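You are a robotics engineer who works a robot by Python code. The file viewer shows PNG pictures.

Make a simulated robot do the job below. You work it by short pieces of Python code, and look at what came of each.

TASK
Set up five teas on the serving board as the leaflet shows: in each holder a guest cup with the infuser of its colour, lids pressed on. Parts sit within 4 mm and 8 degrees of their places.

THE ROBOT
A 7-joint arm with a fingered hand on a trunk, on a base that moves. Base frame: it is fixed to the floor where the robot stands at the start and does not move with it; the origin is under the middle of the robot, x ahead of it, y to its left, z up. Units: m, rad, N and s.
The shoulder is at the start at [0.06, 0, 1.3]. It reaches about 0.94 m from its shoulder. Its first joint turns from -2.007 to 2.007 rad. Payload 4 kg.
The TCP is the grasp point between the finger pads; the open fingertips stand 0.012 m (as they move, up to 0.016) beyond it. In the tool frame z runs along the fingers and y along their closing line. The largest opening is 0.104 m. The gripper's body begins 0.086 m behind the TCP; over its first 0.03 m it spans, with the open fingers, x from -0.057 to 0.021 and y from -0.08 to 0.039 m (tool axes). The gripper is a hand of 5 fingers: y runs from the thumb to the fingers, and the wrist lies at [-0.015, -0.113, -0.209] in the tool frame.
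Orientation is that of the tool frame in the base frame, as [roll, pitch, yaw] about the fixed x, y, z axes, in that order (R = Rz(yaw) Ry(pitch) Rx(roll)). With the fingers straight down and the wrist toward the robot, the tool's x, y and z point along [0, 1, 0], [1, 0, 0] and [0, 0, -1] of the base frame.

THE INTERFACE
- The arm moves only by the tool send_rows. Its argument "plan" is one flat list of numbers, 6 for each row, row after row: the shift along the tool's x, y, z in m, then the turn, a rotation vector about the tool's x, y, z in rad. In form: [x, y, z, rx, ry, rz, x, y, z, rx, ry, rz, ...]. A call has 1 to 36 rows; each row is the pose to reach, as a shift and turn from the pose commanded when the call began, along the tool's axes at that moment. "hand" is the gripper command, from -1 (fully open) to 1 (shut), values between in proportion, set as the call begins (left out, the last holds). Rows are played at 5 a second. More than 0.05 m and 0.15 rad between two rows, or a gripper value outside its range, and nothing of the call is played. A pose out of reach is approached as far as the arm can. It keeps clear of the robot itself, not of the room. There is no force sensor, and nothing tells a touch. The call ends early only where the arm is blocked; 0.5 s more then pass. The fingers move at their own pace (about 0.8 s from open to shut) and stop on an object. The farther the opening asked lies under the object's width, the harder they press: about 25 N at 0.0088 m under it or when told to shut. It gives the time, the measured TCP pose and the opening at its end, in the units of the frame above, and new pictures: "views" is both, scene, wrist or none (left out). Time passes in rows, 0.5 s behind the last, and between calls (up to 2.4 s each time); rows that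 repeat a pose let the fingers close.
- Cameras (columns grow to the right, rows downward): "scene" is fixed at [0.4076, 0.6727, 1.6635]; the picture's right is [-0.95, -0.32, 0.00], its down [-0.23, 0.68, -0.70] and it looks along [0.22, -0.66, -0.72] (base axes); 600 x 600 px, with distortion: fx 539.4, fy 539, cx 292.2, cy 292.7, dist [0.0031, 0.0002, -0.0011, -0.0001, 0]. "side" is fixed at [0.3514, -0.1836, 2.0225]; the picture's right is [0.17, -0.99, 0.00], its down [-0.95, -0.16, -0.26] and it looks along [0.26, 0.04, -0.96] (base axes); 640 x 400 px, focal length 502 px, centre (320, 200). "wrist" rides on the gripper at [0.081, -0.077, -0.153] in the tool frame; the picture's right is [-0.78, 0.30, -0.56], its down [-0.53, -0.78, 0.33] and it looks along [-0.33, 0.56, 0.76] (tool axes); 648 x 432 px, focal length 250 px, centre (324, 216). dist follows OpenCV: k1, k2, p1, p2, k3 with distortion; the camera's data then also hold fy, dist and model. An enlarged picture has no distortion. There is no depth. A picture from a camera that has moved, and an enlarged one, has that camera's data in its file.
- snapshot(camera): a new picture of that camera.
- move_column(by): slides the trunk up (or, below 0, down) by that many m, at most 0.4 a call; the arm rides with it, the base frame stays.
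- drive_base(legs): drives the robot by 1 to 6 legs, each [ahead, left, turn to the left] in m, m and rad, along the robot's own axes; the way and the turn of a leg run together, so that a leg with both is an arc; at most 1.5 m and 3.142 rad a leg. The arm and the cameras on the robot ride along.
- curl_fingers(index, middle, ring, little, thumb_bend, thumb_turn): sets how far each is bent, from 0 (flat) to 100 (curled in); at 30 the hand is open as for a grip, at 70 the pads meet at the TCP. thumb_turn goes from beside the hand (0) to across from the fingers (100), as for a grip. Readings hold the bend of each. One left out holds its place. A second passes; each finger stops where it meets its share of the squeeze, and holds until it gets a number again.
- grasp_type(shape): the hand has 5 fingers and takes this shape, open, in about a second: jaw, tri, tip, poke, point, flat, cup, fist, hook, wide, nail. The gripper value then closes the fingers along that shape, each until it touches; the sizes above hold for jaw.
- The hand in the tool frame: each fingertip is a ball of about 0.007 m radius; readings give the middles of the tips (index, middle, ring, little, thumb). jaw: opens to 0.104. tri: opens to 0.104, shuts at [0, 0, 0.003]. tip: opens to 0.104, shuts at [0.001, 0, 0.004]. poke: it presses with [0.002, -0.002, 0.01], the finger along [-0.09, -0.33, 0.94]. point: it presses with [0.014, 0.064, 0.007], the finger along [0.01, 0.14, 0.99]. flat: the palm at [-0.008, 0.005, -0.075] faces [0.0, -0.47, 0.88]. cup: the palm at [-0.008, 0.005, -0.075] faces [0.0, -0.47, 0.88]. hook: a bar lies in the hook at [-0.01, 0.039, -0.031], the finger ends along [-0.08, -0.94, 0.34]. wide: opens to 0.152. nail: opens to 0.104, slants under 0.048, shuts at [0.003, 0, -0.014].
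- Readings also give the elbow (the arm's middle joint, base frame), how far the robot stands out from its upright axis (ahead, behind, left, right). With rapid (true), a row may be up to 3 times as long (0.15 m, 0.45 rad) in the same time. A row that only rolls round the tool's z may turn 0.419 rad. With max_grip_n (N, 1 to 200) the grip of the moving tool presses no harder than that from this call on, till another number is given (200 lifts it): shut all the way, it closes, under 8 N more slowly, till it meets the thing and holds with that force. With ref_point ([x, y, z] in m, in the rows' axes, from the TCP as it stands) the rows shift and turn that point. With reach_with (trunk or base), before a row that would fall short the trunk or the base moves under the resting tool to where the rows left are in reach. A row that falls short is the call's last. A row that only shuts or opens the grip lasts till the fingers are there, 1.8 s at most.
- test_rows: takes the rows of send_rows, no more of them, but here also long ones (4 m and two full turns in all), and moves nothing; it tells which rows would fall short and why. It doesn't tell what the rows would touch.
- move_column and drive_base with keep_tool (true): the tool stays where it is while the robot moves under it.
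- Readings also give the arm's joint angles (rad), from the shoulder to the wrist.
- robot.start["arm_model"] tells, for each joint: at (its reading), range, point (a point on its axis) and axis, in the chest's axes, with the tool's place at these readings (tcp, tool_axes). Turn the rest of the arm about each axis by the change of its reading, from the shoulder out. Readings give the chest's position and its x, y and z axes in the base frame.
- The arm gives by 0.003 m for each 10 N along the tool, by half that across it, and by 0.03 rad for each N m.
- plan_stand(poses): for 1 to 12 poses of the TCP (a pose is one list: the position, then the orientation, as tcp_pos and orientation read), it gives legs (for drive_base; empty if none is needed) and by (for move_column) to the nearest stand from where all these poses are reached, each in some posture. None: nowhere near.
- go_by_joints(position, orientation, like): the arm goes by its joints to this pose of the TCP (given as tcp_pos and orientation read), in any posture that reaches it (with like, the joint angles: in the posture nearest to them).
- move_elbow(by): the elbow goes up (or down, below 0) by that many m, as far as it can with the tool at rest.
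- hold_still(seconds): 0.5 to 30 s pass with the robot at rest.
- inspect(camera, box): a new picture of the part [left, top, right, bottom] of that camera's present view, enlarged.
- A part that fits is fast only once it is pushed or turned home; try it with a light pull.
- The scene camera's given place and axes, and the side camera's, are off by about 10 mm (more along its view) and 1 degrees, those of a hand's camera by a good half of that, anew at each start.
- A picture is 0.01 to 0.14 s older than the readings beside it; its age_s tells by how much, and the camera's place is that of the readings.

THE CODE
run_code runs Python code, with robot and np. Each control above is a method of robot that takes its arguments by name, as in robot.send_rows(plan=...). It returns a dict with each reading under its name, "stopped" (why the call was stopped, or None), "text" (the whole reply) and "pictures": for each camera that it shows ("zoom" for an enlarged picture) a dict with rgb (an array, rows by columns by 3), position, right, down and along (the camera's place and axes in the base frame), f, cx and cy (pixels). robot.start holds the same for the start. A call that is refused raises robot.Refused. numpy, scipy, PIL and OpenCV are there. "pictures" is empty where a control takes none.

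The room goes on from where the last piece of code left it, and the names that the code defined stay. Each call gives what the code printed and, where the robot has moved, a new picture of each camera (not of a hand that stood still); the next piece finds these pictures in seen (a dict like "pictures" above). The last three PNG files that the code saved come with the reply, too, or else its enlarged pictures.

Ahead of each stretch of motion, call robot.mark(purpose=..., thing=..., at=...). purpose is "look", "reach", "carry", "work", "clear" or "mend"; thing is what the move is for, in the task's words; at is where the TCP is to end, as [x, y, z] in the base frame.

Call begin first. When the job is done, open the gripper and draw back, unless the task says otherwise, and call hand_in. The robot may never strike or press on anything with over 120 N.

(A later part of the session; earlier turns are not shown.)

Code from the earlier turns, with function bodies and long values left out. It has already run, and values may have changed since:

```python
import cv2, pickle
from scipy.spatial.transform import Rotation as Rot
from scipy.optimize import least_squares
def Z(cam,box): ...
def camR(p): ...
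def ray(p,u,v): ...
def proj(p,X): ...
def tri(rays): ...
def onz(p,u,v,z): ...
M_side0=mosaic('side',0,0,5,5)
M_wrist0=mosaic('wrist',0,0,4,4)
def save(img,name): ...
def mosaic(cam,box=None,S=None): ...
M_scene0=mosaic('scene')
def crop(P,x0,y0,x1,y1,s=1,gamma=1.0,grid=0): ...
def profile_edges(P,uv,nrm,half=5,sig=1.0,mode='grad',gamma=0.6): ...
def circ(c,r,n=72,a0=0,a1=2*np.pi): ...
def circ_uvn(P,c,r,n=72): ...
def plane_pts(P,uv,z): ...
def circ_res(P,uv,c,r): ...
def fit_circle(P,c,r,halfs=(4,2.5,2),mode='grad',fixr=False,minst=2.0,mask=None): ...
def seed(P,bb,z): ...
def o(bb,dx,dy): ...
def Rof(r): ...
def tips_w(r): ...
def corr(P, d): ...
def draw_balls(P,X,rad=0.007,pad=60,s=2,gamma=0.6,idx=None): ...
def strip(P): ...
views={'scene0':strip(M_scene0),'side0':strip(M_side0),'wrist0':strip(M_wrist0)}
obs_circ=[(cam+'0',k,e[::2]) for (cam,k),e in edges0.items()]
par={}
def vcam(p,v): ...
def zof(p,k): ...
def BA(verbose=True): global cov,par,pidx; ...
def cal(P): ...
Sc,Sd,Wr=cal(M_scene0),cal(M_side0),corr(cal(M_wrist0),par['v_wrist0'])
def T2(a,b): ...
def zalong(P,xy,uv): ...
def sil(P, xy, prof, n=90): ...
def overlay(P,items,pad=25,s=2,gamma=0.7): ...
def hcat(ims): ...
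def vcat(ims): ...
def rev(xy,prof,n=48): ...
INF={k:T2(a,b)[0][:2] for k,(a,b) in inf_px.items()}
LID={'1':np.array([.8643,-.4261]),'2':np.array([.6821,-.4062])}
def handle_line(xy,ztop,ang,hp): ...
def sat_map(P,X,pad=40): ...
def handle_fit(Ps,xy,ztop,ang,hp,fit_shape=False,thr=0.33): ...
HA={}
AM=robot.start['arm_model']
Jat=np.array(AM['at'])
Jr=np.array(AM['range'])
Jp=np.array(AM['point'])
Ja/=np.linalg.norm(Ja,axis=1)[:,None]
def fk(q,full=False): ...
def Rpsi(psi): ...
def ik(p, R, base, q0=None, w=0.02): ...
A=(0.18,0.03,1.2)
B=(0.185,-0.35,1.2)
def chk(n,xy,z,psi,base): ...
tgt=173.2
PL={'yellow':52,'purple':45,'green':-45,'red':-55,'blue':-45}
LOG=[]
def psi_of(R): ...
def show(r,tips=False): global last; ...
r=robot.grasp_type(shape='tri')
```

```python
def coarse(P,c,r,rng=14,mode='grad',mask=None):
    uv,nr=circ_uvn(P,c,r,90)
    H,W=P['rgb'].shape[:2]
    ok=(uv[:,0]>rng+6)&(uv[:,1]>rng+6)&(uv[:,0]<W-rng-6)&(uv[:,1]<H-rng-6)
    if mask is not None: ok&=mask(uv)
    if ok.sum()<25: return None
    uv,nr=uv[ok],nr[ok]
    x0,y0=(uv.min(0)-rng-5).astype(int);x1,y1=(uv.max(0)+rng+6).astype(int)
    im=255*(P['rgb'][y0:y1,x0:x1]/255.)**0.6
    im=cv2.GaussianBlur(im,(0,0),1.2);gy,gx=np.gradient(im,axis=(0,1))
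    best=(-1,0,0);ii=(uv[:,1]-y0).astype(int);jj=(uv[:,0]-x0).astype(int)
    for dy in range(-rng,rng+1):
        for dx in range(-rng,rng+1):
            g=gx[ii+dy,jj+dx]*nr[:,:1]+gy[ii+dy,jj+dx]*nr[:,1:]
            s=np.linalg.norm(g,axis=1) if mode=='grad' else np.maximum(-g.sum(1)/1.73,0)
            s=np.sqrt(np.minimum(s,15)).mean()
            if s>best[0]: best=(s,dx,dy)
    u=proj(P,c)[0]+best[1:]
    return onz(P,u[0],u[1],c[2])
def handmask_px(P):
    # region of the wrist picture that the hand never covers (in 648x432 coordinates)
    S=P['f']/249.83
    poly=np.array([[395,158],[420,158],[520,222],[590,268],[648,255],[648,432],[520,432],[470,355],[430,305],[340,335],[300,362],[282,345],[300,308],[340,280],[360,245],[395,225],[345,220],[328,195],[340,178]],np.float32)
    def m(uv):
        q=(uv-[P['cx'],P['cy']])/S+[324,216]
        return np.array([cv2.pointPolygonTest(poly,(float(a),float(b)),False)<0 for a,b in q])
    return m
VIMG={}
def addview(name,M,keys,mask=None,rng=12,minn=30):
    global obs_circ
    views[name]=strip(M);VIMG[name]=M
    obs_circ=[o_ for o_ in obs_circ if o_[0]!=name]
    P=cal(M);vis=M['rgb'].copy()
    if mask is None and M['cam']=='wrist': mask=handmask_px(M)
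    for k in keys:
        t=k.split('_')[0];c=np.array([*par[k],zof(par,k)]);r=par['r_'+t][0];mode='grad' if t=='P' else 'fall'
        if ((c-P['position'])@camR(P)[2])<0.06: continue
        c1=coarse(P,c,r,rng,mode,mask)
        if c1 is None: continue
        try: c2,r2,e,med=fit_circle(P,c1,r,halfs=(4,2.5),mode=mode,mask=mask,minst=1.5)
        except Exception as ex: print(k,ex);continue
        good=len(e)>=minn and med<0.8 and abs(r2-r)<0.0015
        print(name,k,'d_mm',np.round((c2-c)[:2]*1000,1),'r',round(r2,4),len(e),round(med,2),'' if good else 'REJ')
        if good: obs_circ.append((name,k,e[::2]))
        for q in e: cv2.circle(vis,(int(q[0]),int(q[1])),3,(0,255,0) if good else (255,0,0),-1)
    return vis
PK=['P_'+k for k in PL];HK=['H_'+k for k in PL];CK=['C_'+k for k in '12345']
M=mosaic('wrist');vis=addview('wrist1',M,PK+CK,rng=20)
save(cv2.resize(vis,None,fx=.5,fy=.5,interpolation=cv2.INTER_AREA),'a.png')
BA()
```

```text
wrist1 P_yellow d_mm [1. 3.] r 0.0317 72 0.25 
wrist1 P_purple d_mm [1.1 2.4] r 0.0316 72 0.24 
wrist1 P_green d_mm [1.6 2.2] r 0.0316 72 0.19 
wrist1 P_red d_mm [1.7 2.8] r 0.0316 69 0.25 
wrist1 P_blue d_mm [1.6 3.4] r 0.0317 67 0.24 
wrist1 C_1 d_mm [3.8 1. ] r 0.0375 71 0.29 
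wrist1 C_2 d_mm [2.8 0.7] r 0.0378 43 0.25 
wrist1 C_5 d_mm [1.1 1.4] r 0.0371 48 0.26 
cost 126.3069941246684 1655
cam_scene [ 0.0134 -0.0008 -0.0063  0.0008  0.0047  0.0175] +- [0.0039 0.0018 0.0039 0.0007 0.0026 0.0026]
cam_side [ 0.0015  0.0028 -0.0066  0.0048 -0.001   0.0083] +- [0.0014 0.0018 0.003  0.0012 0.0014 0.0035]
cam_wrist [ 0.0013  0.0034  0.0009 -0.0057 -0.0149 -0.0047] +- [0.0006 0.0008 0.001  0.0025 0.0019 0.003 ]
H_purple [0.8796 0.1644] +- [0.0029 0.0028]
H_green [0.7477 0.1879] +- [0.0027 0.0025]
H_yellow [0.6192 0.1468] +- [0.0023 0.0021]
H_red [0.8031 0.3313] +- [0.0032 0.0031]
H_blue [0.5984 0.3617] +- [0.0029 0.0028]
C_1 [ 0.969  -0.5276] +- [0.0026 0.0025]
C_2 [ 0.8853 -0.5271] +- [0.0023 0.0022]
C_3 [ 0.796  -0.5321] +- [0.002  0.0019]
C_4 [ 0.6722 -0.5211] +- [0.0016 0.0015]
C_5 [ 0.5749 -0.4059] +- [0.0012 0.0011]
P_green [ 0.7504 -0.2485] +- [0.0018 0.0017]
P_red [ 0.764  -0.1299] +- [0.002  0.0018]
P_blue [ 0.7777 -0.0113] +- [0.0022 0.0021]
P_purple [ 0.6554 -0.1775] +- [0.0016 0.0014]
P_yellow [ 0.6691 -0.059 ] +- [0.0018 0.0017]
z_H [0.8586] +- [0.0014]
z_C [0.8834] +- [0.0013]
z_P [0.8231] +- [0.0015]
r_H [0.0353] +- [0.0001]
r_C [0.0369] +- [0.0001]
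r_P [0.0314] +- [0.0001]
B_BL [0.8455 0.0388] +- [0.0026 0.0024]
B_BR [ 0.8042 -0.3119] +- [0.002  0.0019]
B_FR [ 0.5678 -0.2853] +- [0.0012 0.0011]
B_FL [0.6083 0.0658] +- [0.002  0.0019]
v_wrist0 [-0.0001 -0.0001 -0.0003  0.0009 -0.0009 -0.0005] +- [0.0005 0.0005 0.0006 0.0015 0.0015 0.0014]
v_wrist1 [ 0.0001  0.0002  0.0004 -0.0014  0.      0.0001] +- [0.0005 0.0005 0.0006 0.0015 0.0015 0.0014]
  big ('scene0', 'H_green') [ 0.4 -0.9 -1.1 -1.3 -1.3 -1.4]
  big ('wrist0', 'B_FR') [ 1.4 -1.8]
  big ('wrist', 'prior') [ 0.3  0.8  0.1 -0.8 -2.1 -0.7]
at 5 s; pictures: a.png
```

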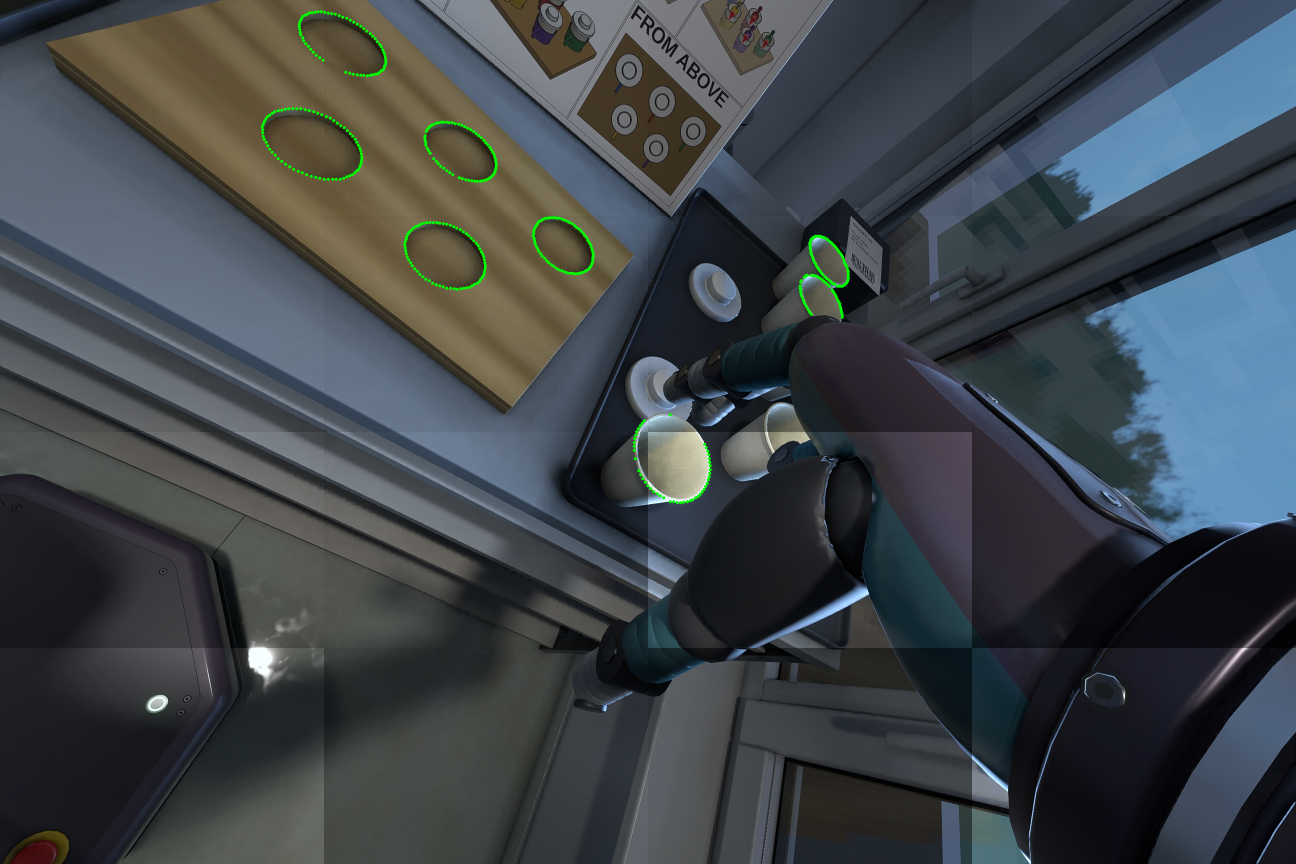

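```python
cmd=(np.array([0.4478,-0.3294,1.0322]),Rpsi(0.03))
def fillet(pts,rad):
    pts=[np.array(p,float) for p in pts];out=[pts[0]]
    for i in range(1,len(pts)-1):
        a,b,c=pts[i-1],pts[i],pts[i+1];la=np.linalg.norm(b-a);lc=np.linalg.norm(c-b)
        r=rad[i-1] if np.ndim(rad) else rad
        if np.ndim(r): ra,rc=r
        else: ra=rc=r
        ra=min(ra,la*(1 if i==1 else .5));rc=min(rc,lc*(1 if i==len(pts)-2 else .5))
        p0=b+(a-b)/la*ra;p2=b+(c-b)/lc*rc
        for t in np.linspace(0,1,20): out.append((1-t)**2*p0+2*t*(1-t)*b+t*t*p2)
    out.append(pts[-1]);out=np.array(out)
    s=np.r_[0,np.cumsum(np.linalg.norm(np.diff(out,axis=0),axis=1))]
    k=np.r_[True,np.diff(s)>1e-9];out=out[k];s=s[k]
    ss=np.linspace(0,s[-1],400)
    return np.c_[[np.interp(ss,s,out[:,j]) for j in range(3)]].T,ss
def mkpath(via,R1=None,rad=0.05,vmax=0.042,wmax=0.125,acc=0.012,turn=(0,0),slow_in=(0,0),slow_out=(0,0),start=None):
    # via: points after the commanded pose; turn: lengths at start and end kept free of turning
    p0,R0=start or cmd
    if R1 is None: R1=R0
    if np.ndim(R1)==0: R1=Rpsi(R1)
    rv=Rot.from_matrix(R1@R0.T).as_rotvec();ang=np.linalg.norm(rv)
    if np.linalg.norm(np.array(via[-1])-p0)<1e-5 and len(via)==1:
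        n=max(1,int(np.ceil(ang/wmax*1.3)));return [(p0,Rot.from_rotvec(rv*(i+1)/n).as_matrix()@R0) for i in range(n)]
    P,s=fillet([p0]+list(via),rad);L=s[-1]
    u=np.clip((s-turn[0])/max(L-turn[0]-turn[1],1e-6),0,1)
    w=np.clip(np.minimum(u,1-u)/0.2,0,1);w=np.cumsum(w)+1e-12*np.arange(len(w));u=(w-w[0])/(w[-1]-w[0])
    ds=s[1]-s[0];v=np.minimum(vmax,wmax/np.maximum(np.gradient(u,ds)*ang,1e-6))
    if slow_in[0]: v[s<slow_in[0]]=np.minimum(v[s<slow_in[0]],slow_in[1])
    if slow_out[0]: v[s>L-slow_out[0]]=np.minimum(v[s>L-slow_out[0]],slow_out[1])
    v[0]=min(v[0],0.004);v[-1]=min(v[-1],0.002)
    for i in range(1,len(v)): v[i]=min(v[i],np.sqrt(v[i-1]**2+2*acc*ds))
    for i in range(len(v)-2,-1,-1): v[i]=min(v[i],np.sqrt(v[i+1]**2+2*acc*0.7*ds))
    t=np.r_[0,np.cumsum(2*ds/(v[1:]+v[:-1]))];n=int(np.ceil(t[-1]))
    tt=np.linspace(0,t[-1],n+1)[1:]
    return [(np.array([np.interp(x,t,P[:,j]) for j in range(3)]),Rot.from_rotvec(rv*np.interp(x,t,u)).as_matrix()@R0) for x in tt]
def rows_of(poses,start=None):
    p0,R0=start or cmd
    return [float(round(x,6)) for p,R in poses for x in np.r_[R0.T@(p-p0),Rot.from_matrix(R0.T@R).as_rotvec()]]
def test(poses):
    r=robot.test_rows(plan=rows_of(poses));print(len(poses),'rows:',r['text']);return r
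def play(poses,hand=None,tips=False,**kw):
    global cmd
    assert len(poses)<=36,len(poses)
    if hand is not None: kw['hand']=float(hand)
    r=robot.send_rows(plan=rows_of(poses),**kw)
    cmd=(np.array(poses[-1][0]),poses[-1][1]);show(r,tips)
    if r['stopped'] or np.linalg.norm(np.array(r['tcp_pos'])-cmd[0])>0.008:
        print(r['text']);raise RuntimeError('fell short')
    return r
def hold(n): return [cmd]*n
xy=par['H_yellow']
pp=mkpath([[0.60,-0.06,0.98],[*xy,0.97],[*xy,0.905]],-55,rad=[0.15,(0.08,0.05)],turn=(0.05,0.02))
for p,R in pp: print(p,round(psi_of(R),1))
r=test(pp);print(r.keys())
```

```text
Traceback (most recent call last):
  File "code23", line 54, in <module>
    pp=mkpath([[0.60,-0.06,0.98],[*xy,0.97],[*xy,0.905]],-55,rad=[0.15,(0.08,0.05)],turn=(0.05,0.02))
  File "code23", line 26, in mkpath
    P,s=fillet([p0]+list(via),rad);L=s[-1]
        ~~~~~~^^^^^^^^^^^^^^^^^^^^
  File "code23", line 7, in fillet
    r=rad[i-1] if np.ndim(rad) else rad
                  ~~~~~~~^^^^^
ValueError: setting an array element with a sequence. The requested array has an inhomogeneous shape after 1 dimensions. The detected shape was (2,) + inhomogeneous part.
at 5 s; pictures: none, as the robot has not moved
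```

```python
def fillet(pts,rad):
    pts=[np.array(p,float) for p in pts];out=[pts[0]]
    for i in range(1,len(pts)-1):
        a,b,c=pts[i-1],pts[i],pts[i+1];la=np.linalg.norm(b-a);lc=np.linalg.norm(c-b)
        r=rad[i-1] if isinstance(rad,list) else rad
        ra,rc=r if isinstance(r,tuple) else (r,r)
        ra=min(ra,la*(1 if i==1 else .5));rc=min(rc,lc*(1 if i==len(pts)-2 else .5))
        p0=b+(a-b)/la*ra;p2=b+(c-b)/lc*rc
        for t in np.linspace(0,1,20): out.append((1-t)**2*p0+2*t*(1-t)*b+t*t*p2)
    out.append(pts[-1]);out=np.array(out)
    s=np.r_[0,np.cumsum(np.linalg.norm(np.diff(out,axis=0),axis=1))]
    k=np.r_[True,np.diff(s)>1e-9];out=out[k];s=s[k]
    ss=np.linspace(0,s[-1],400)
    return np.array([np.interp(ss,s,out[:,j]) for j in range(3)]).T,ss
pp=mkpath([[0.60,-0.06,0.98],[*xy,0.97],[*xy,0.905]],-55,rad=[0.15,(0.08,0.05)],turn=(0.05,0.02))
for p,R in pp: print(p,round(psi_of(R),1))
r=test(pp);print(r.keys())
```

```text
[ 0.4523 -0.3215  1.0307] 0.0
[ 0.4619 -0.3044  1.0274] 0.0
[ 0.4768 -0.278   1.0222] -0.0
[ 0.4958 -0.2444  1.0157] -1.7
[ 0.5151 -0.2103  1.0091] -5.7
[ 0.5343 -0.1761  1.0025] -11.2
[ 0.5524 -0.1412  0.9963] -16.8
[ 0.5688 -0.1054  0.9905] -22.4
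[ 0.5833 -0.0687  0.9853] -27.9
[ 0.5954 -0.0311  0.9809] -33.5
[0.6045 0.0075 0.9773] -39.1
[0.6099 0.0468 0.9748] -44.7
[0.6136 0.0863 0.9721] -50.1
[0.6168 0.1204 0.9623] -53.4
[0.6187 0.141  0.9436] -54.7
[0.6192 0.1467 0.9239] -55.0
[0.6192 0.1468 0.9107] -55.0
[0.6192 0.1468 0.905 ] -55.0
18 rows: every row is in reach
fingertips at the last pose, as now bent (base frame): [[0.659, 0.104, 0.902], [0.646, 0.093, 0.901], [0.594, 0.139, 0.956], [0.585, 0.134, 0.96], [0.586, 0.195, 0.903]]
dict_keys(['stopped', 'text', 'every row is in reach', 'fingertips at the last pose, as now bent (base frame)', 'pictures'])
at 5 s; pictures: scene, wrist, side
```

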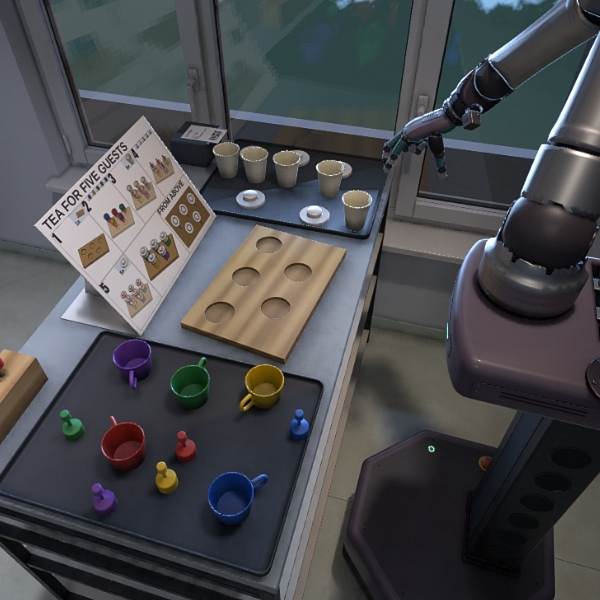

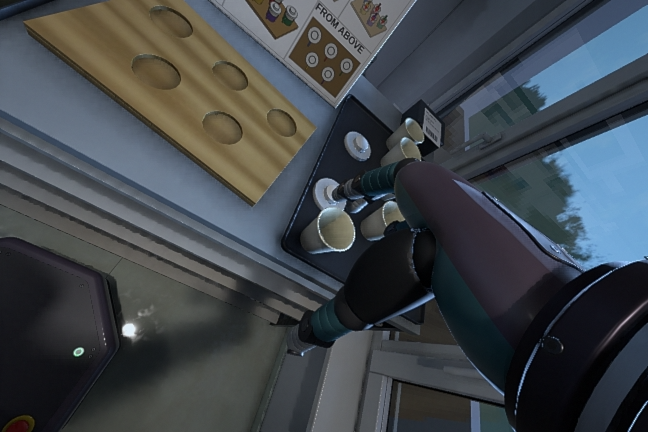

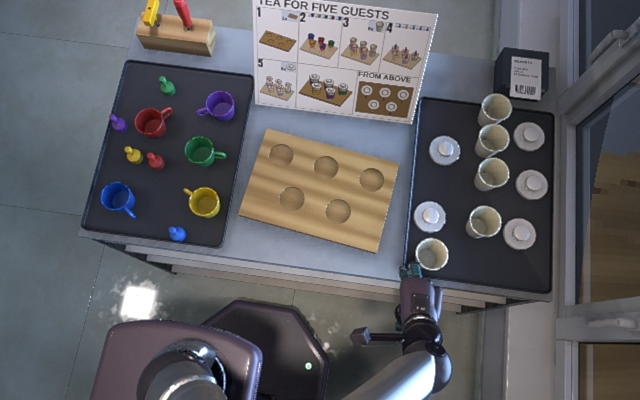

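```python
r=play(pp,tips=True)
M=mosaic('wrist');vis=addview('wrist2',M,PK+HK+CK,rng=24)
save(cv2.resize(vis,None,fx=.5,fy=.5,interpolation=cv2.INTER_AREA),'a.png')
```

```text
t 9.2 tcp [0.6201 0.1466 0.904 ] psi -55.05 tilt [-0.12 -0.13] open 0.1019 stopped None err_mm [ 0.9 -0.2 -1. ]
   q [0.276, 1.262, 1.065, 2.016, 1.34, -1.564, -0.452] base [0.1769, 0.0286, -0.001] chest [0.1796, 0.0304, 1.2005]
   bend [31.0, 30.0, 95.0, 96.0, 30.0, 97.0] tips [[0.0083, 0.0584, 0.0031], [-0.0091, 0.0603, 0.0047], [-0.025, -0.0067, -0.0546], [-0.0358, -0.0082, -0.0619], [-0.0007, -0.0598, 0.0014]]
wrist2 P_green d_mm [1.2 5. ] r 0.0311 70 0.05 
wrist2 P_red d_mm [1.  3.7] r 0.0311 67 0.25 
wrist2 P_blue d_mm [0.7 2.6] r 0.0311 72 0.25 
wrist2 H_yellow d_mm [1.8 1.7] r 0.0349 61 0.02 
wrist2 H_purple d_mm [-0.8  1.5] r 0.035 45 0.02 
wrist2 H_green d_mm [0.5 1.7] r 0.0349 64 0.22 
wrist2 C_1 d_mm [-1.6  9.4] r 0.0368 63 0.87 REJ
wrist2 C_2 d_mm [-0.2  8.6] r 0.0367 58 0.44 
wrist2 C_3 d_mm [0.4 9.8] r 0.0372 66 0.46 
wrist2 C_4 d_mm [2.1 9.5] r 0.0367 65 0.46 
wrist2 C_5 d_mm [3.1 9.2] r 0.0371 68 0.5
at 9 s; pictures: scene, wrist, side, a.png
```

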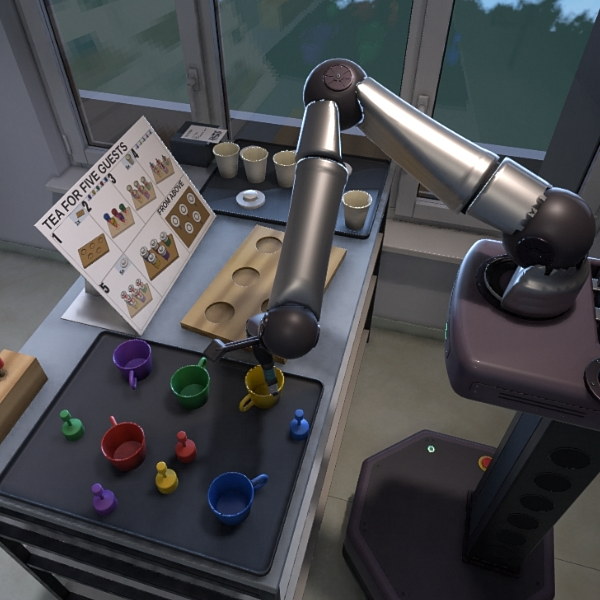

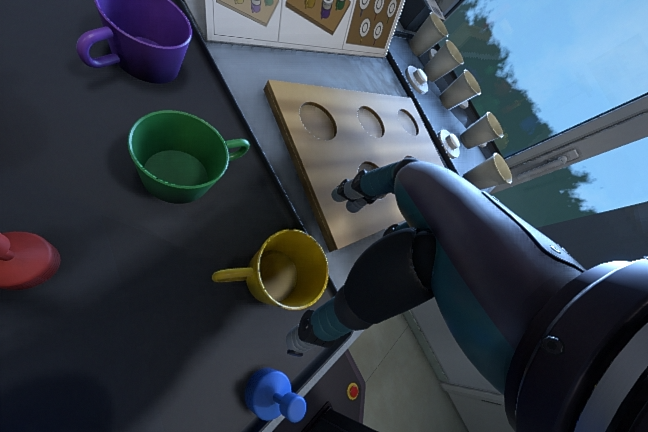

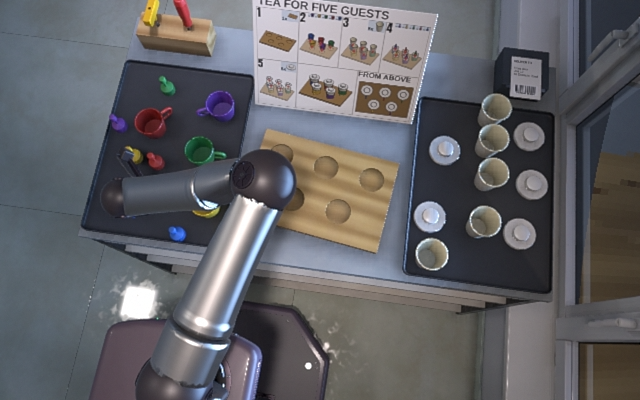

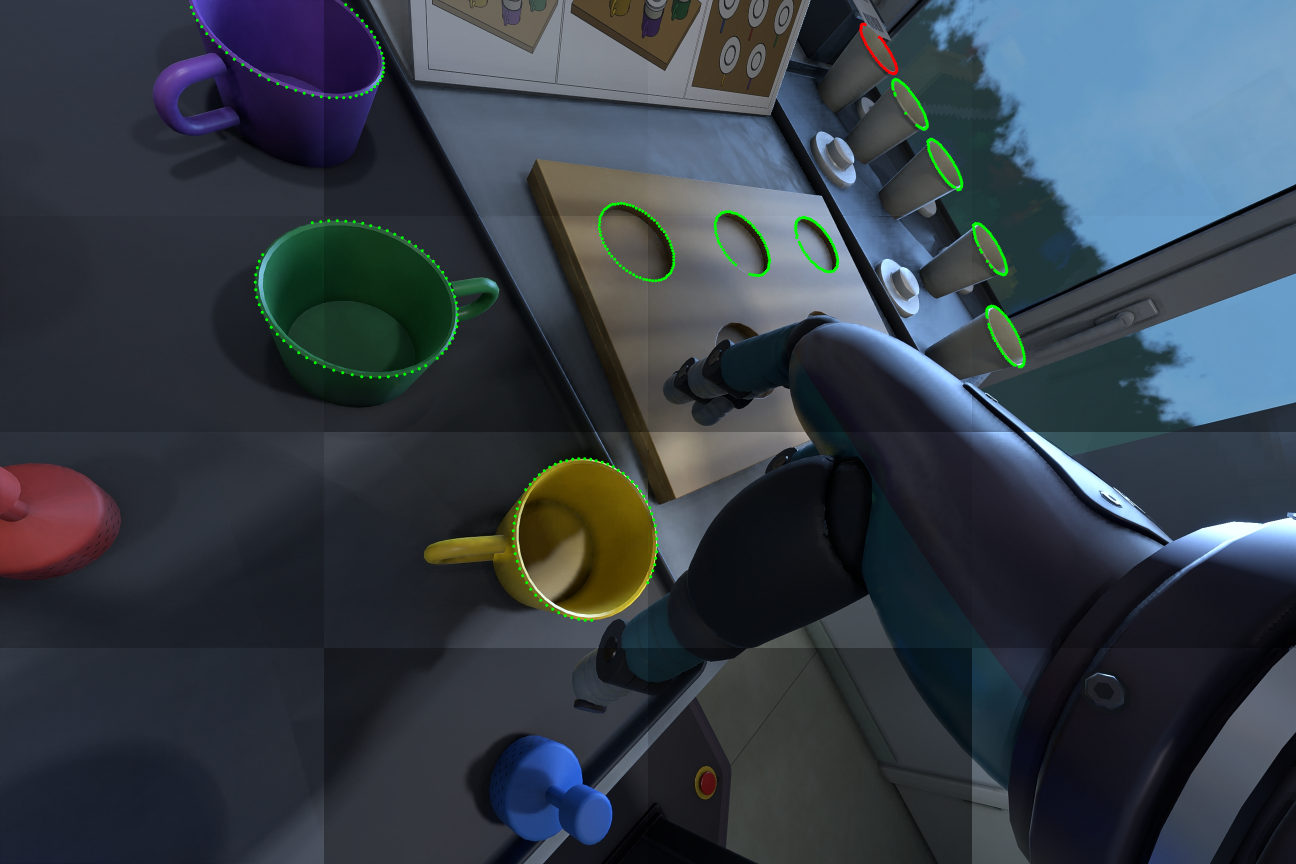

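```python
BA()
S2=mosaic('scene',[200,310,320,430])
im,org,uv=draw_balls(cal(S2),tips_w(last)[[0,1,4]],s=3,pad=80);save(im,'a.png');print(uv)
```

```text
cost 168.60954656249737 1981
cam_scene [ 0.0114  0.0003 -0.0081  0.0012  0.0055  0.0183] +- [0.0017 0.0009 0.0017 0.0005 0.0012 0.0011]
cam_side [ 0.0002  0.0009 -0.0089  0.0039  0.0003  0.0094] +- [0.0012 0.0014 0.0015 0.0011 0.001  0.0015]
cam_wrist [ 0.0015  0.0029  0.0001 -0.0074 -0.0141 -0.0039] +- [0.0006 0.0007 0.001  0.0015 0.0013 0.0016]
H_purple [0.8815 0.1647] +- [0.001 0.001]
H_green [0.7495 0.1888] +- [0.001 0.001]
H_yellow [0.6206 0.1475] +- [0.0008 0.0009]
H_red [0.8052 0.3323] +- [0.0012 0.0011]
H_blue [0.6   0.363] +- [0.0011 0.0011]
C_1 [ 0.9708 -0.5293] +- [0.001  0.0009]
C_2 [ 0.8868 -0.5288] +- [0.0009 0.0008]
C_3 [ 0.7973 -0.5337] +- [0.0008 0.0008]
C_4 [ 0.6731 -0.5225] +- [0.0007 0.0007]
C_5 [ 0.5756 -0.4067] +- [0.0005 0.0006]
P_green [ 0.7517 -0.249 ] +- [0.0007 0.0006]
P_red [ 0.7655 -0.1301] +- [0.0007 0.0007]
P_blue [ 0.7793 -0.0112] +- [0.0008 0.0008]
P_purple [ 0.6565 -0.1777] +- [0.0006 0.0006]
P_yellow [ 0.6704 -0.0588] +- [0.0007 0.0007]
z_H [0.8575] +- [0.0009]
z_C [0.8823] +- [0.0008]
z_P [0.8221] +- [0.0009]
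r_H [0.0354] +- [0.0001]
r_C [0.037] +- [0.0001]
r_P [0.0315] +- [0.]
B_BL [0.8473 0.0389] +- [0.001 0.001]
B_BR [ 0.8055 -0.3127] +- [0.0008 0.0008]
B_FR [ 0.5686 -0.2857] +- [0.0006 0.0007]
B_FL [0.6096 0.0664] +- [0.0008 0.0008]
v_wrist0 [-0.0003  0.     -0.0003  0.0011 -0.0011 -0.0004] +- [0.0005 0.0005 0.0005 0.0013 0.0012 0.0012]
v_wrist1 [ 0.      0.0002  0.0011 -0.0012 -0.0001  0.0001] +- [0.0005 0.0005 0.0005 0.0013 0.0012 0.0012]
v_wrist2 [ 0.0003 -0.0002 -0.0007 -0.0004  0.0004 -0.0001] +- [0.0006 0.0006 0.0006 0.0013 0.0012 0.0012]
  big ('scene0', 'H_green') [ 0.2 -1.3 -1.6 -1.9 -2.  -2.1]
  big ('wrist0', 'B_FR') [ 1.5 -1.8]
  big ('wrist', 'prior') [ 0.4  0.7  0.  -1.1 -2.  -0.6]
[[305.8103 191.0445]
 [359.5902 176.0091]
 [441.877  491.9913]]
at 9 s; pictures: a.png
```

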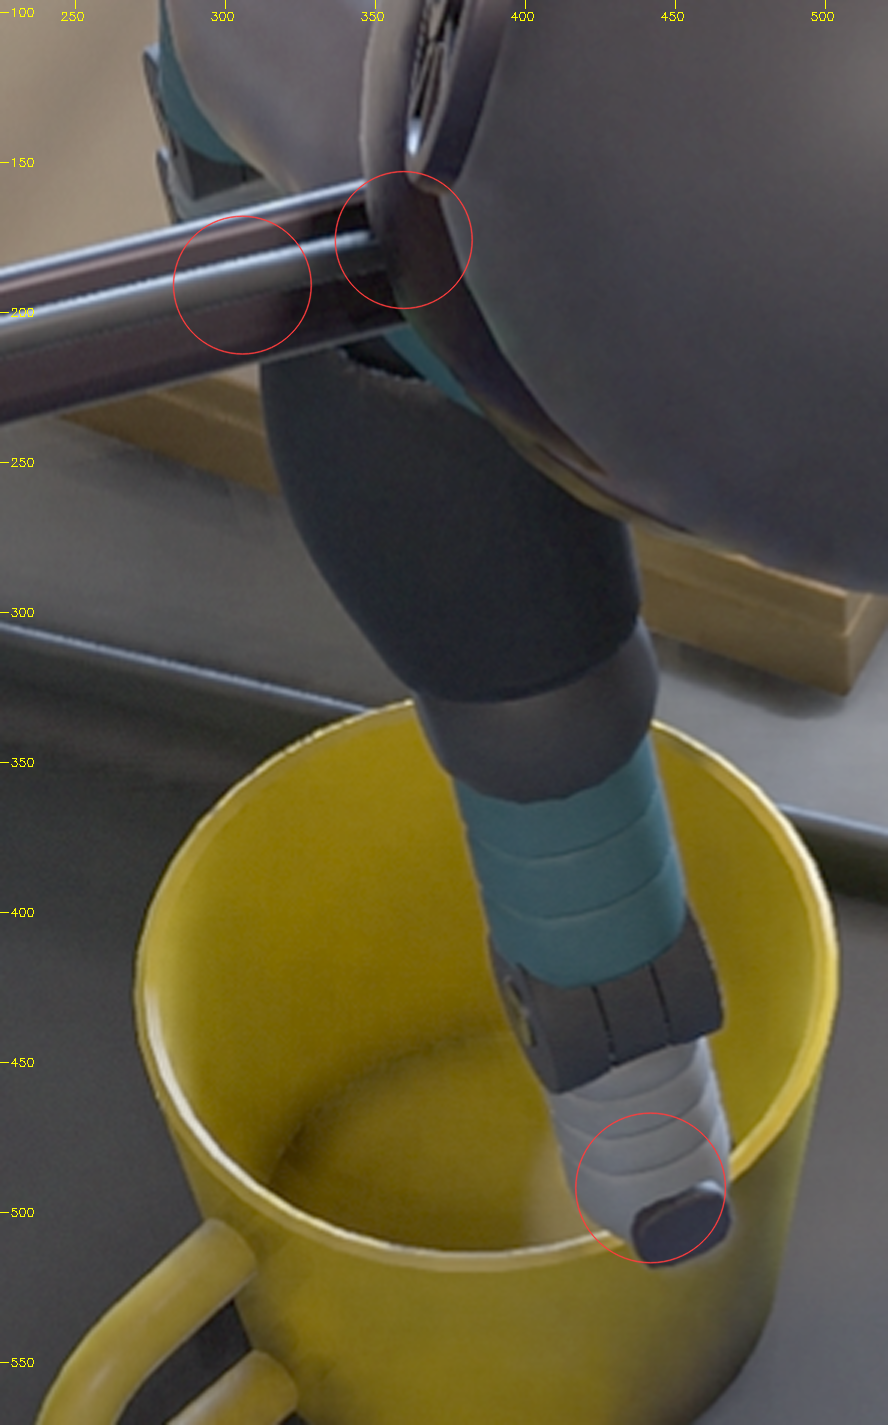

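```python
xy=par['H_yellow']-np.array([0.0004,0])
r=play(mkpath([[*xy,0.8485]],vmax=0.02))
r=play(hold(1),hand=1,max_grip_n=12,tips=True)
M=mosaic('wrist',[162,108,486,432]);save(crop(M,0,0,1296,1296,s=0.8,gamma=0.6),'a.png')
S2=mosaic('scene',[200,310,320,430]);save(crop(S2,0,0,720,720,gamma=.6),'b.png')
```

```text
t 10.6 tcp [0.6207 0.1476 0.849 ] psi -55.05 tilt [-0.12 -0.13] open 0.1019 stopped None err_mm [0.5 0.1 0.5]
   q [0.229, 1.379, 0.958, 1.958, 1.232, -1.52, -0.394] base [0.1769, 0.0287, -0.001] chest [0.1798, 0.0305, 1.2008]
t 12.4 tcp [0.6206 0.1477 0.8492] psi -55.05 tilt [-0.12 -0.13] open 0.0632 stopped None err_mm [0.4 0.2 0.7]
   q [0.229, 1.377, 0.958, 1.958, 1.232, -1.52, -0.394] base [0.1769, 0.0286, -0.001] chest [0.1797, 0.0305, 1.2008]
   bend [45.0, 46.0, 96.0, 97.0, 46.0, 100.0] tips [[0.0092, 0.0388, 0.0038], [-0.0097, 0.0389, 0.0042], [-0.0249, -0.0072, -0.0563], [-0.0359, -0.0084, -0.063], [0.0004, -0.0397, 0.0025]]
at 12 s; pictures: scene, wrist, side, a.png, b.png
```

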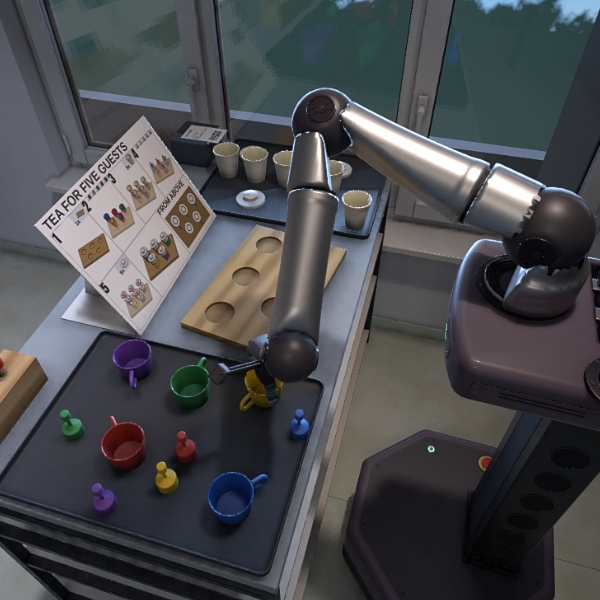

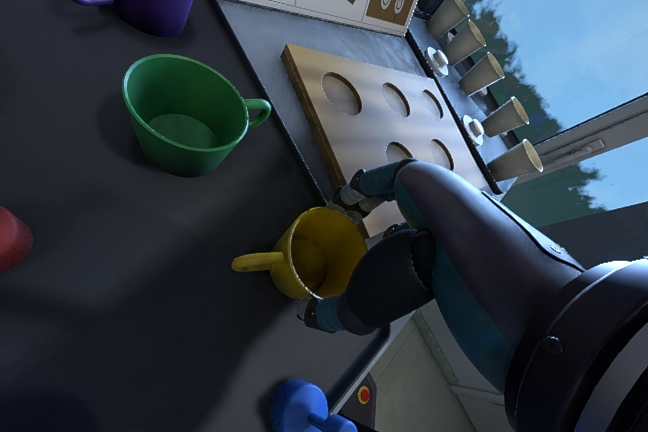

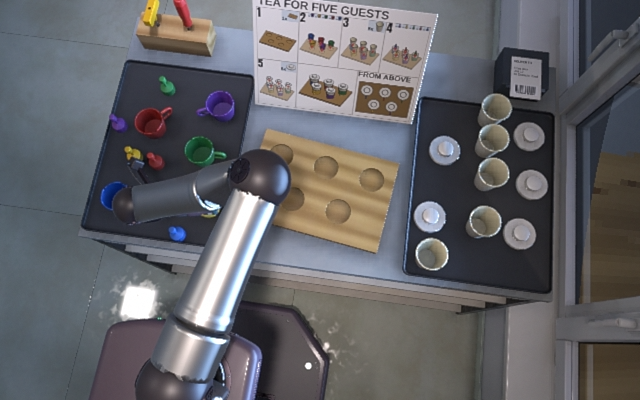

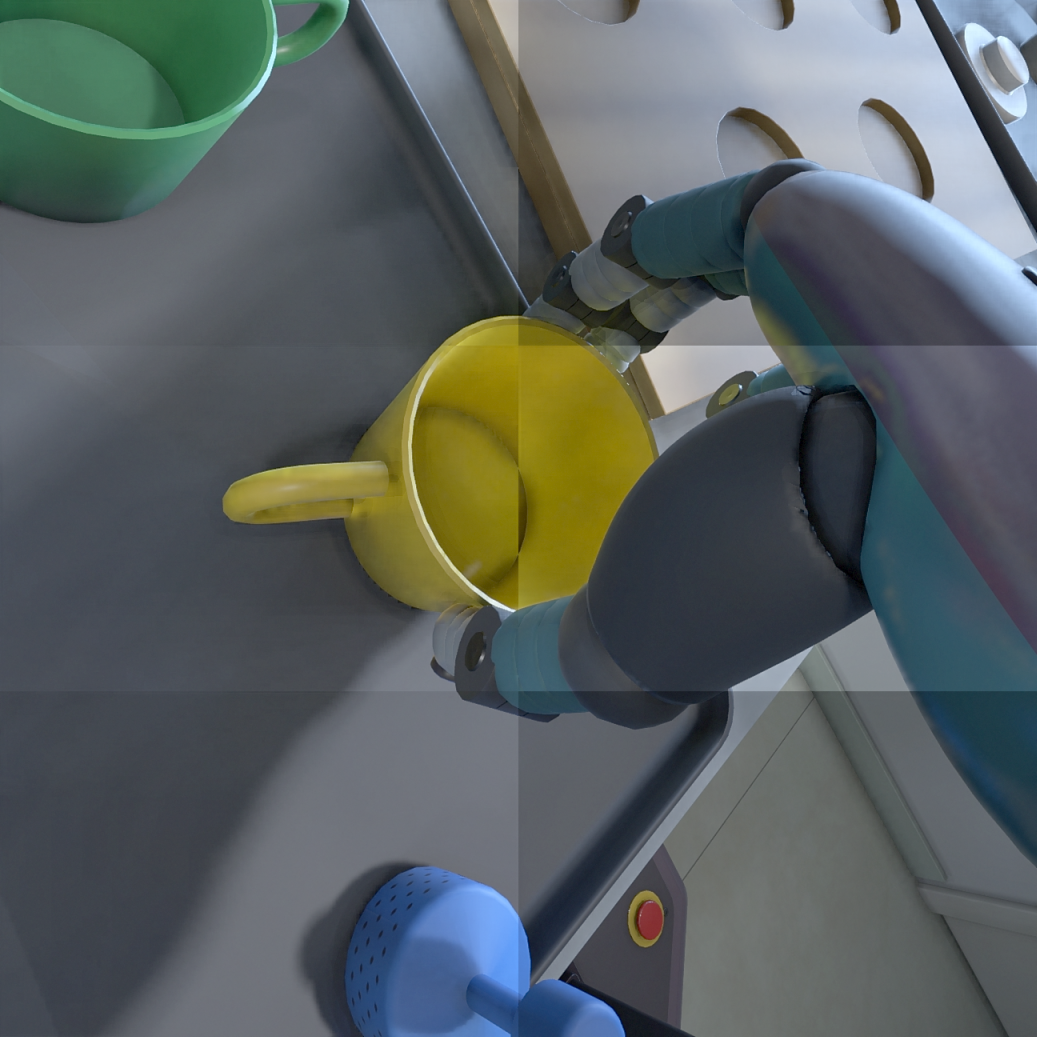

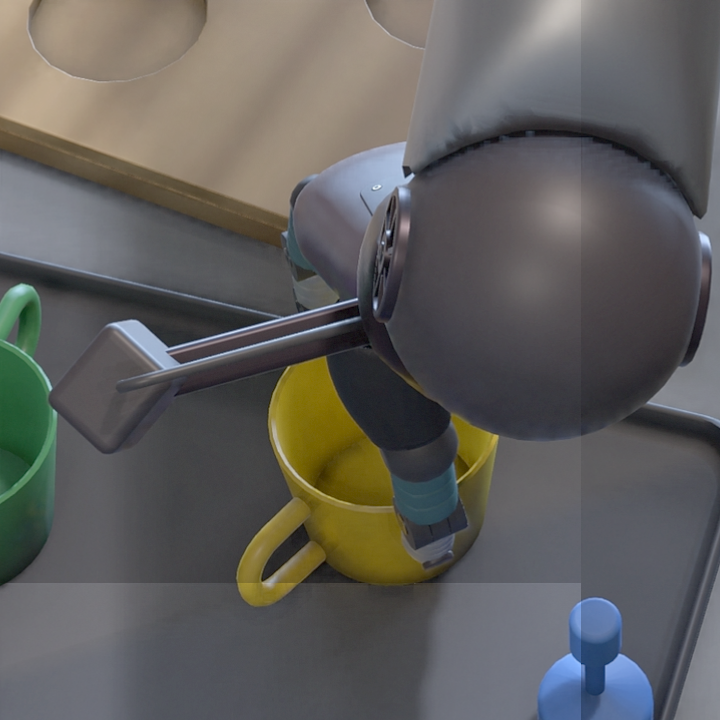

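```python
def Rtilt(t): return Rot.from_rotvec([-t[1],t[0],0]).as_matrix()   # axis leans toward (t0,t1)
def body_curves(P,x,circles,n=120):
    # x: top centre (3), lean (2); circles: (r,dz,kind) kind 'all' or 'hull' or 'far'
    R=Rtilt(x[3:5]);out=[]
    for r,dz,kind in circles:
        X=x[:3]+circ([0,0,dz],r,n)@R.T;uv=proj(P,X)
        t=np.roll(uv,-1,0)-np.roll(uv,1,0);t/=np.linalg.norm(t,axis=1)[:,None];nr=np.c_[t[:,1],-t[:,0]]
        if np.sum(nr*(uv-uv.mean(0)))<0: nr=-nr
        out.append((uv,nr))
    return out
def fit_body(Ps,x0,circles,free=(0,1,2,3,4),masks=None,halfs=(8,4,2.5),prior=(.004,.004,.003,.03,.03),shape_free=(),minst=2.0,draw=True,s=1):
    x=np.array(x0,float);x0=x.copy();circles=[list(c) for c in circles];free=list(free)
    for h in halfs:
        data=[]
        for vi,P in enumerate(Ps):
            cur=body_curves(P,x,circles);al=np.vstack([c[0] for c in cur]).astype(np.float32);hull=cv2.convexHull(al)
            for ci,((uv,nr),c) in enumerate(zip(cur,circles)):
                keep=np.ones(len(uv),bool)
                if c[2]=='none': continue
                if c[2]=='hull': keep=np.array([cv2.pointPolygonTest(hull,(float(a),float(b)),True)<0.05 for a,b in uv])
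                if masks and masks[vi] is not None: keep&=masks[vi](uv)
                e,st=profile_edges(P,uv,nr,h,mode='grad');keep&=st>minst
                data.append((vi,ci,np.where(keep)[0],e[keep]))
        def unpack(v):
            y=x.copy();y[free]=v[:len(free)];cs=[list(c) for c in circles]
            for (ci,j),val in zip(shape_free,v[len(free):]): cs[ci][j]=val
            return y,cs
        def f(v):
            y,cs=unpack(v);cur=[body_curves(P,y,cs) for P in Ps]
            o_=[np.sum((e-cur[vi][ci][0][k])*cur[vi][ci][1][k],1) for vi,ci,k,e in data]
            return np.r_[np.concatenate(o_),((y-x0)/prior)[free]]
        s_=least_squares(f,np.r_[x[free],[circles[ci][j] for ci,j in shape_free]],loss='cauchy',f_scale=max(0.7,h/5),x_scale=1e-3)
        x,circles=unpack(s_.x)
    res=s_.fun[:len(s_.fun)-len(free)]
    ims=[]
    if draw:
        for vi,P in enumerate(Ps):
            cur=body_curves(P,x,circles);al=np.vstack([c[0] for c in cur]);a0,b0=np.maximum(al.min(0)-40,0).astype(int);a1,b1=(al.max(0)+40).astype(int)
            im=crop(P,a0,b0,a1,b1,s,0.6)
            for v_,ci,k,e in data:
                if v_!=vi: continue
                d=np.abs(np.sum((e-cur[vi][ci][0][k])*cur[vi][ci][1][k],1))
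                for q,dd in zip(cur[vi][ci][0][k],d): cv2.circle(im,(int(((q[0]-a0)*s-.5)*16),int(((q[1]-b0)*s-.5)*16)),18,(0,255,255) if dd<1.2 else (255,0,0),-1,cv2.LINE_AA,4)
            ims.append(im)
    return x,circles,(int((np.abs(res)<1.2).sum()),len(res)),ims
Sc,Sd=cal(M_scene0),cal(M_side0);W2=corr(cal(VIMG['wrist2']),par['v_wrist2'])
ims=[]
for k in ('green','purple','yellow'):
    x,cs,n,im=fit_body([Sc,Sd,W2],[*par['H_'+k],par['z_H'][0],0,0],[(0.0354,0,'all'),(0.0288,-0.051,'hull')],free=(0,1,2),shape_free=((1,0),(1,1)),masks=[None,None,handmask_px(W2)],halfs=(4,2.5))
    print(k,x,cs,n);ims.append(hcat(im))
for k in ('5','3'):
    x,cs,n,im=fit_body([Sc,Sd,cal(M_wrist0)],[*par['C_'+k],par['z_C'][0],0,0],[(0.037,0,'hull'),(0.0255,-0.077,'hull')],free=(0,1,2),shape_free=((1,0),(1,1)),halfs=(4,2.5))
    print(k,x,cs,n);ims.append(hcat(im))
save(vcat(ims),'a.png')
```

```text
Traceback (most recent call last):
  File "code28", line 50, in <module>
    x,cs,n,im=fit_body([Sc,Sd,W2],[*par['H_'+k],par['z_H'][0],0,0],[(0.0354,0,'all'),(0.0288,-0.051,'hull')],free=(0,1,2),shape_free=((1,0),(1,1)),masks=[None,None,handmask_px(W2)],halfs=(4,2.5))
              ~~~~~~~~^^^^^^^^^^^^^^^^^^^^^^^^^^^^^^^^^^^^^^^^^^^^^^^^^^^^^^^^^^^^^^^^^^^^^^^^^^^^^^^^^^^^^^^^^^^^^^^^^^^^^^^^^^^^^^^^^^^^^^^^^^^^^^^^^^^^^^^^^^^^^^^^^^^^^^^^^^^^^^^^^^^^^^^^^^^^^
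  File "code28", line 43, in fit_body
    d=np.abs(np.sum((e-cur[vi][ci][0][k])*cur[vi][ci][1][k],1))
                       ~~~~~~~~~~~~~~^^^
IndexError: index 2 is out of bounds for axis 0 with size 2
at 12 s; pictures: none, as the robot has not moved
```

```python
def fit_body(Ps,x0,circles,free=(0,1,2,3,4),masks=None,halfs=(8,4,2.5),prior=(.004,.004,.003,.03,.03),shape_free=(),minst=2.0,draw=True,s=1):
    x=np.array(x0,float);x0=x.copy();circles=[list(c) for c in circles];free=list(free)
    for h in halfs:
        data=[]
        for vi,P in enumerate(Ps):
            cur=body_curves(P,x,circles);al=np.vstack([c[0] for c in cur]).astype(np.float32);hull=cv2.convexHull(al)
            for ci,((uv,nr),c) in enumerate(zip(cur,circles)):
                keep=np.ones(len(uv),bool)
                if c[2]=='none': continue
                if c[2]=='hull': keep=np.array([cv2.pointPolygonTest(hull,(float(a),float(b)),True)<0.05 for a,b in uv])
                if masks and masks[vi] is not None: keep&=masks[vi](uv)
                e,st=profile_edges(P,uv,nr,h,mode=c[3] if len(c)>3 else 'grad');keep&=st>minst
                data.append((vi,ci,np.where(keep)[0],e[keep]))
        def unpack(v):
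            y=x.copy();y[free]=v[:len(free)];cs=[list(c) for c in circles]
            for (ci,j),val in zip(shape_free,v[len(free):]): cs[ci][j]=float(val)
            return y,cs
        def f(v):
            y,cs=unpack(v);cur=[body_curves(P,y,cs) for P in Ps]
            o_=[np.sum((e-cur[vi][ci][0][k])*cur[vi][ci][1][k],1) for vi,ci,k,e in data]
            return np.r_[np.concatenate(o_),((y-x0)/prior)[free]]
        s_=least_squares(f,np.r_[x[free],[circles[ci][j] for ci,j in shape_free]],loss='cauchy',f_scale=max(0.7,h/5),x_scale=1e-3)
        x,circles=unpack(s_.x)
    res=s_.fun[:len(s_.fun)-len(free)]
    ims=[]
    if draw:
        for vi,P in enumerate(Ps):
            cur=body_curves(P,x,circles);al=np.vstack([c[0] for c in cur]);a0,b0=np.maximum(al.min(0)-40,0).astype(int);a1,b1=np.maximum(al.max(0)+40,50).astype(int)
            a0=min(a0,P['rgb'].shape[1]-10);b0=min(b0,P['rgb'].shape[0]-10)
            im=crop(P,a0,b0,a1,b1,s,0.6)
            for v_,ci,k,e in data:
                if v_!=vi: continue
                d=np.abs(np.sum((e-cur[ci][0][k])*cur[ci][1][k],1))
                for q,dd in zip(cur[ci][0][k],d): cv2.circle(im,(int(((q[0]-a0)*s-.5)*16),int(((q[1]-b0)*s-.5)*16)),18,(0,255,255) if dd<1.2 else (255,0,0),-1,cv2.LINE_AA,4)
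            ims.append(im)
    return x,circles,(int((np.abs(res)<1.2).sum()),len(res)),ims
def body_curves(P,x,circles,n=120):
    R=Rtilt(x[3:5]);out=[]
    for c in circles:
        X=x[:3]+circ([0,0,c[1]],c[0],n)@R.T;uv=proj(P,X)
        t=np.roll(uv,-1,0)-np.roll(uv,1,0);t/=np.linalg.norm(t,axis=1)[:,None];nr=np.c_[t[:,1],-t[:,0]]
        if np.sum(nr*(uv-uv.mean(0)))<0: nr=-nr
        out.append((uv,nr))
    return out
ims=[]
for k in ('green','purple','yellow'):
    x,cs,n,im=fit_body([Sc,Sd,W2],[*par['H_'+k],par['z_H'][0],0,0],[(0.0354,0,'all'),(0.0288,-0.051,'hull')],free=(0,1,2),shape_free=((1,0),(1,1)),masks=[None,None,handmask_px(W2)],halfs=(4,2.5))
    print(k,x,cs,n);ims.append(hcat(im))
for k in ('5','3'):
    x,cs,n,im=fit_body([Sc,Sd,cal(M_wrist0)],[*par['C_'+k],par['z_C'][0],0,0],[(0.037,0,'hull'),(0.0255,-0.077,'hull')],free=(0,1,2),shape_free=((1,0),(1,1)),halfs=(4,2.5))
    print(k,x,cs,n);ims.append(hcat(im))
save(vcat(ims),'a.png')
```

```text
green [0.7496 0.1889 0.8574 0.     0.    ] [[0.0354, 0, 'all'], [0.02829938089964446, -0.05095950241674753, 'hull']] (444, 459)
purple [0.8817 0.1647 0.8573 0.     0.    ] [[0.0354, 0, 'all'], [0.02829750241513323, -0.05080551587062049, 'hull']] (422, 434)
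yellow [0.6206 0.1475 0.8575 0.     0.    ] [[0.0354, 0, 'all'], [0.028258444574723075, -0.05119580232966748, 'hull']] (409, 435)
5 [ 0.5755 -0.4066  0.8827  0.      0.    ] [[0.037, 0, 'hull'], [0.024251546261019327, -0.0777109330986246, 'hull']] (263, 349)
3 [ 0.7972 -0.5336  0.8826  0.      0.    ] [[0.037, 0, 'hull'], [0.024314220534708653, -0.07784874962929851, 'hull']] (277, 348)
at 12 s; pictures: a.png
```

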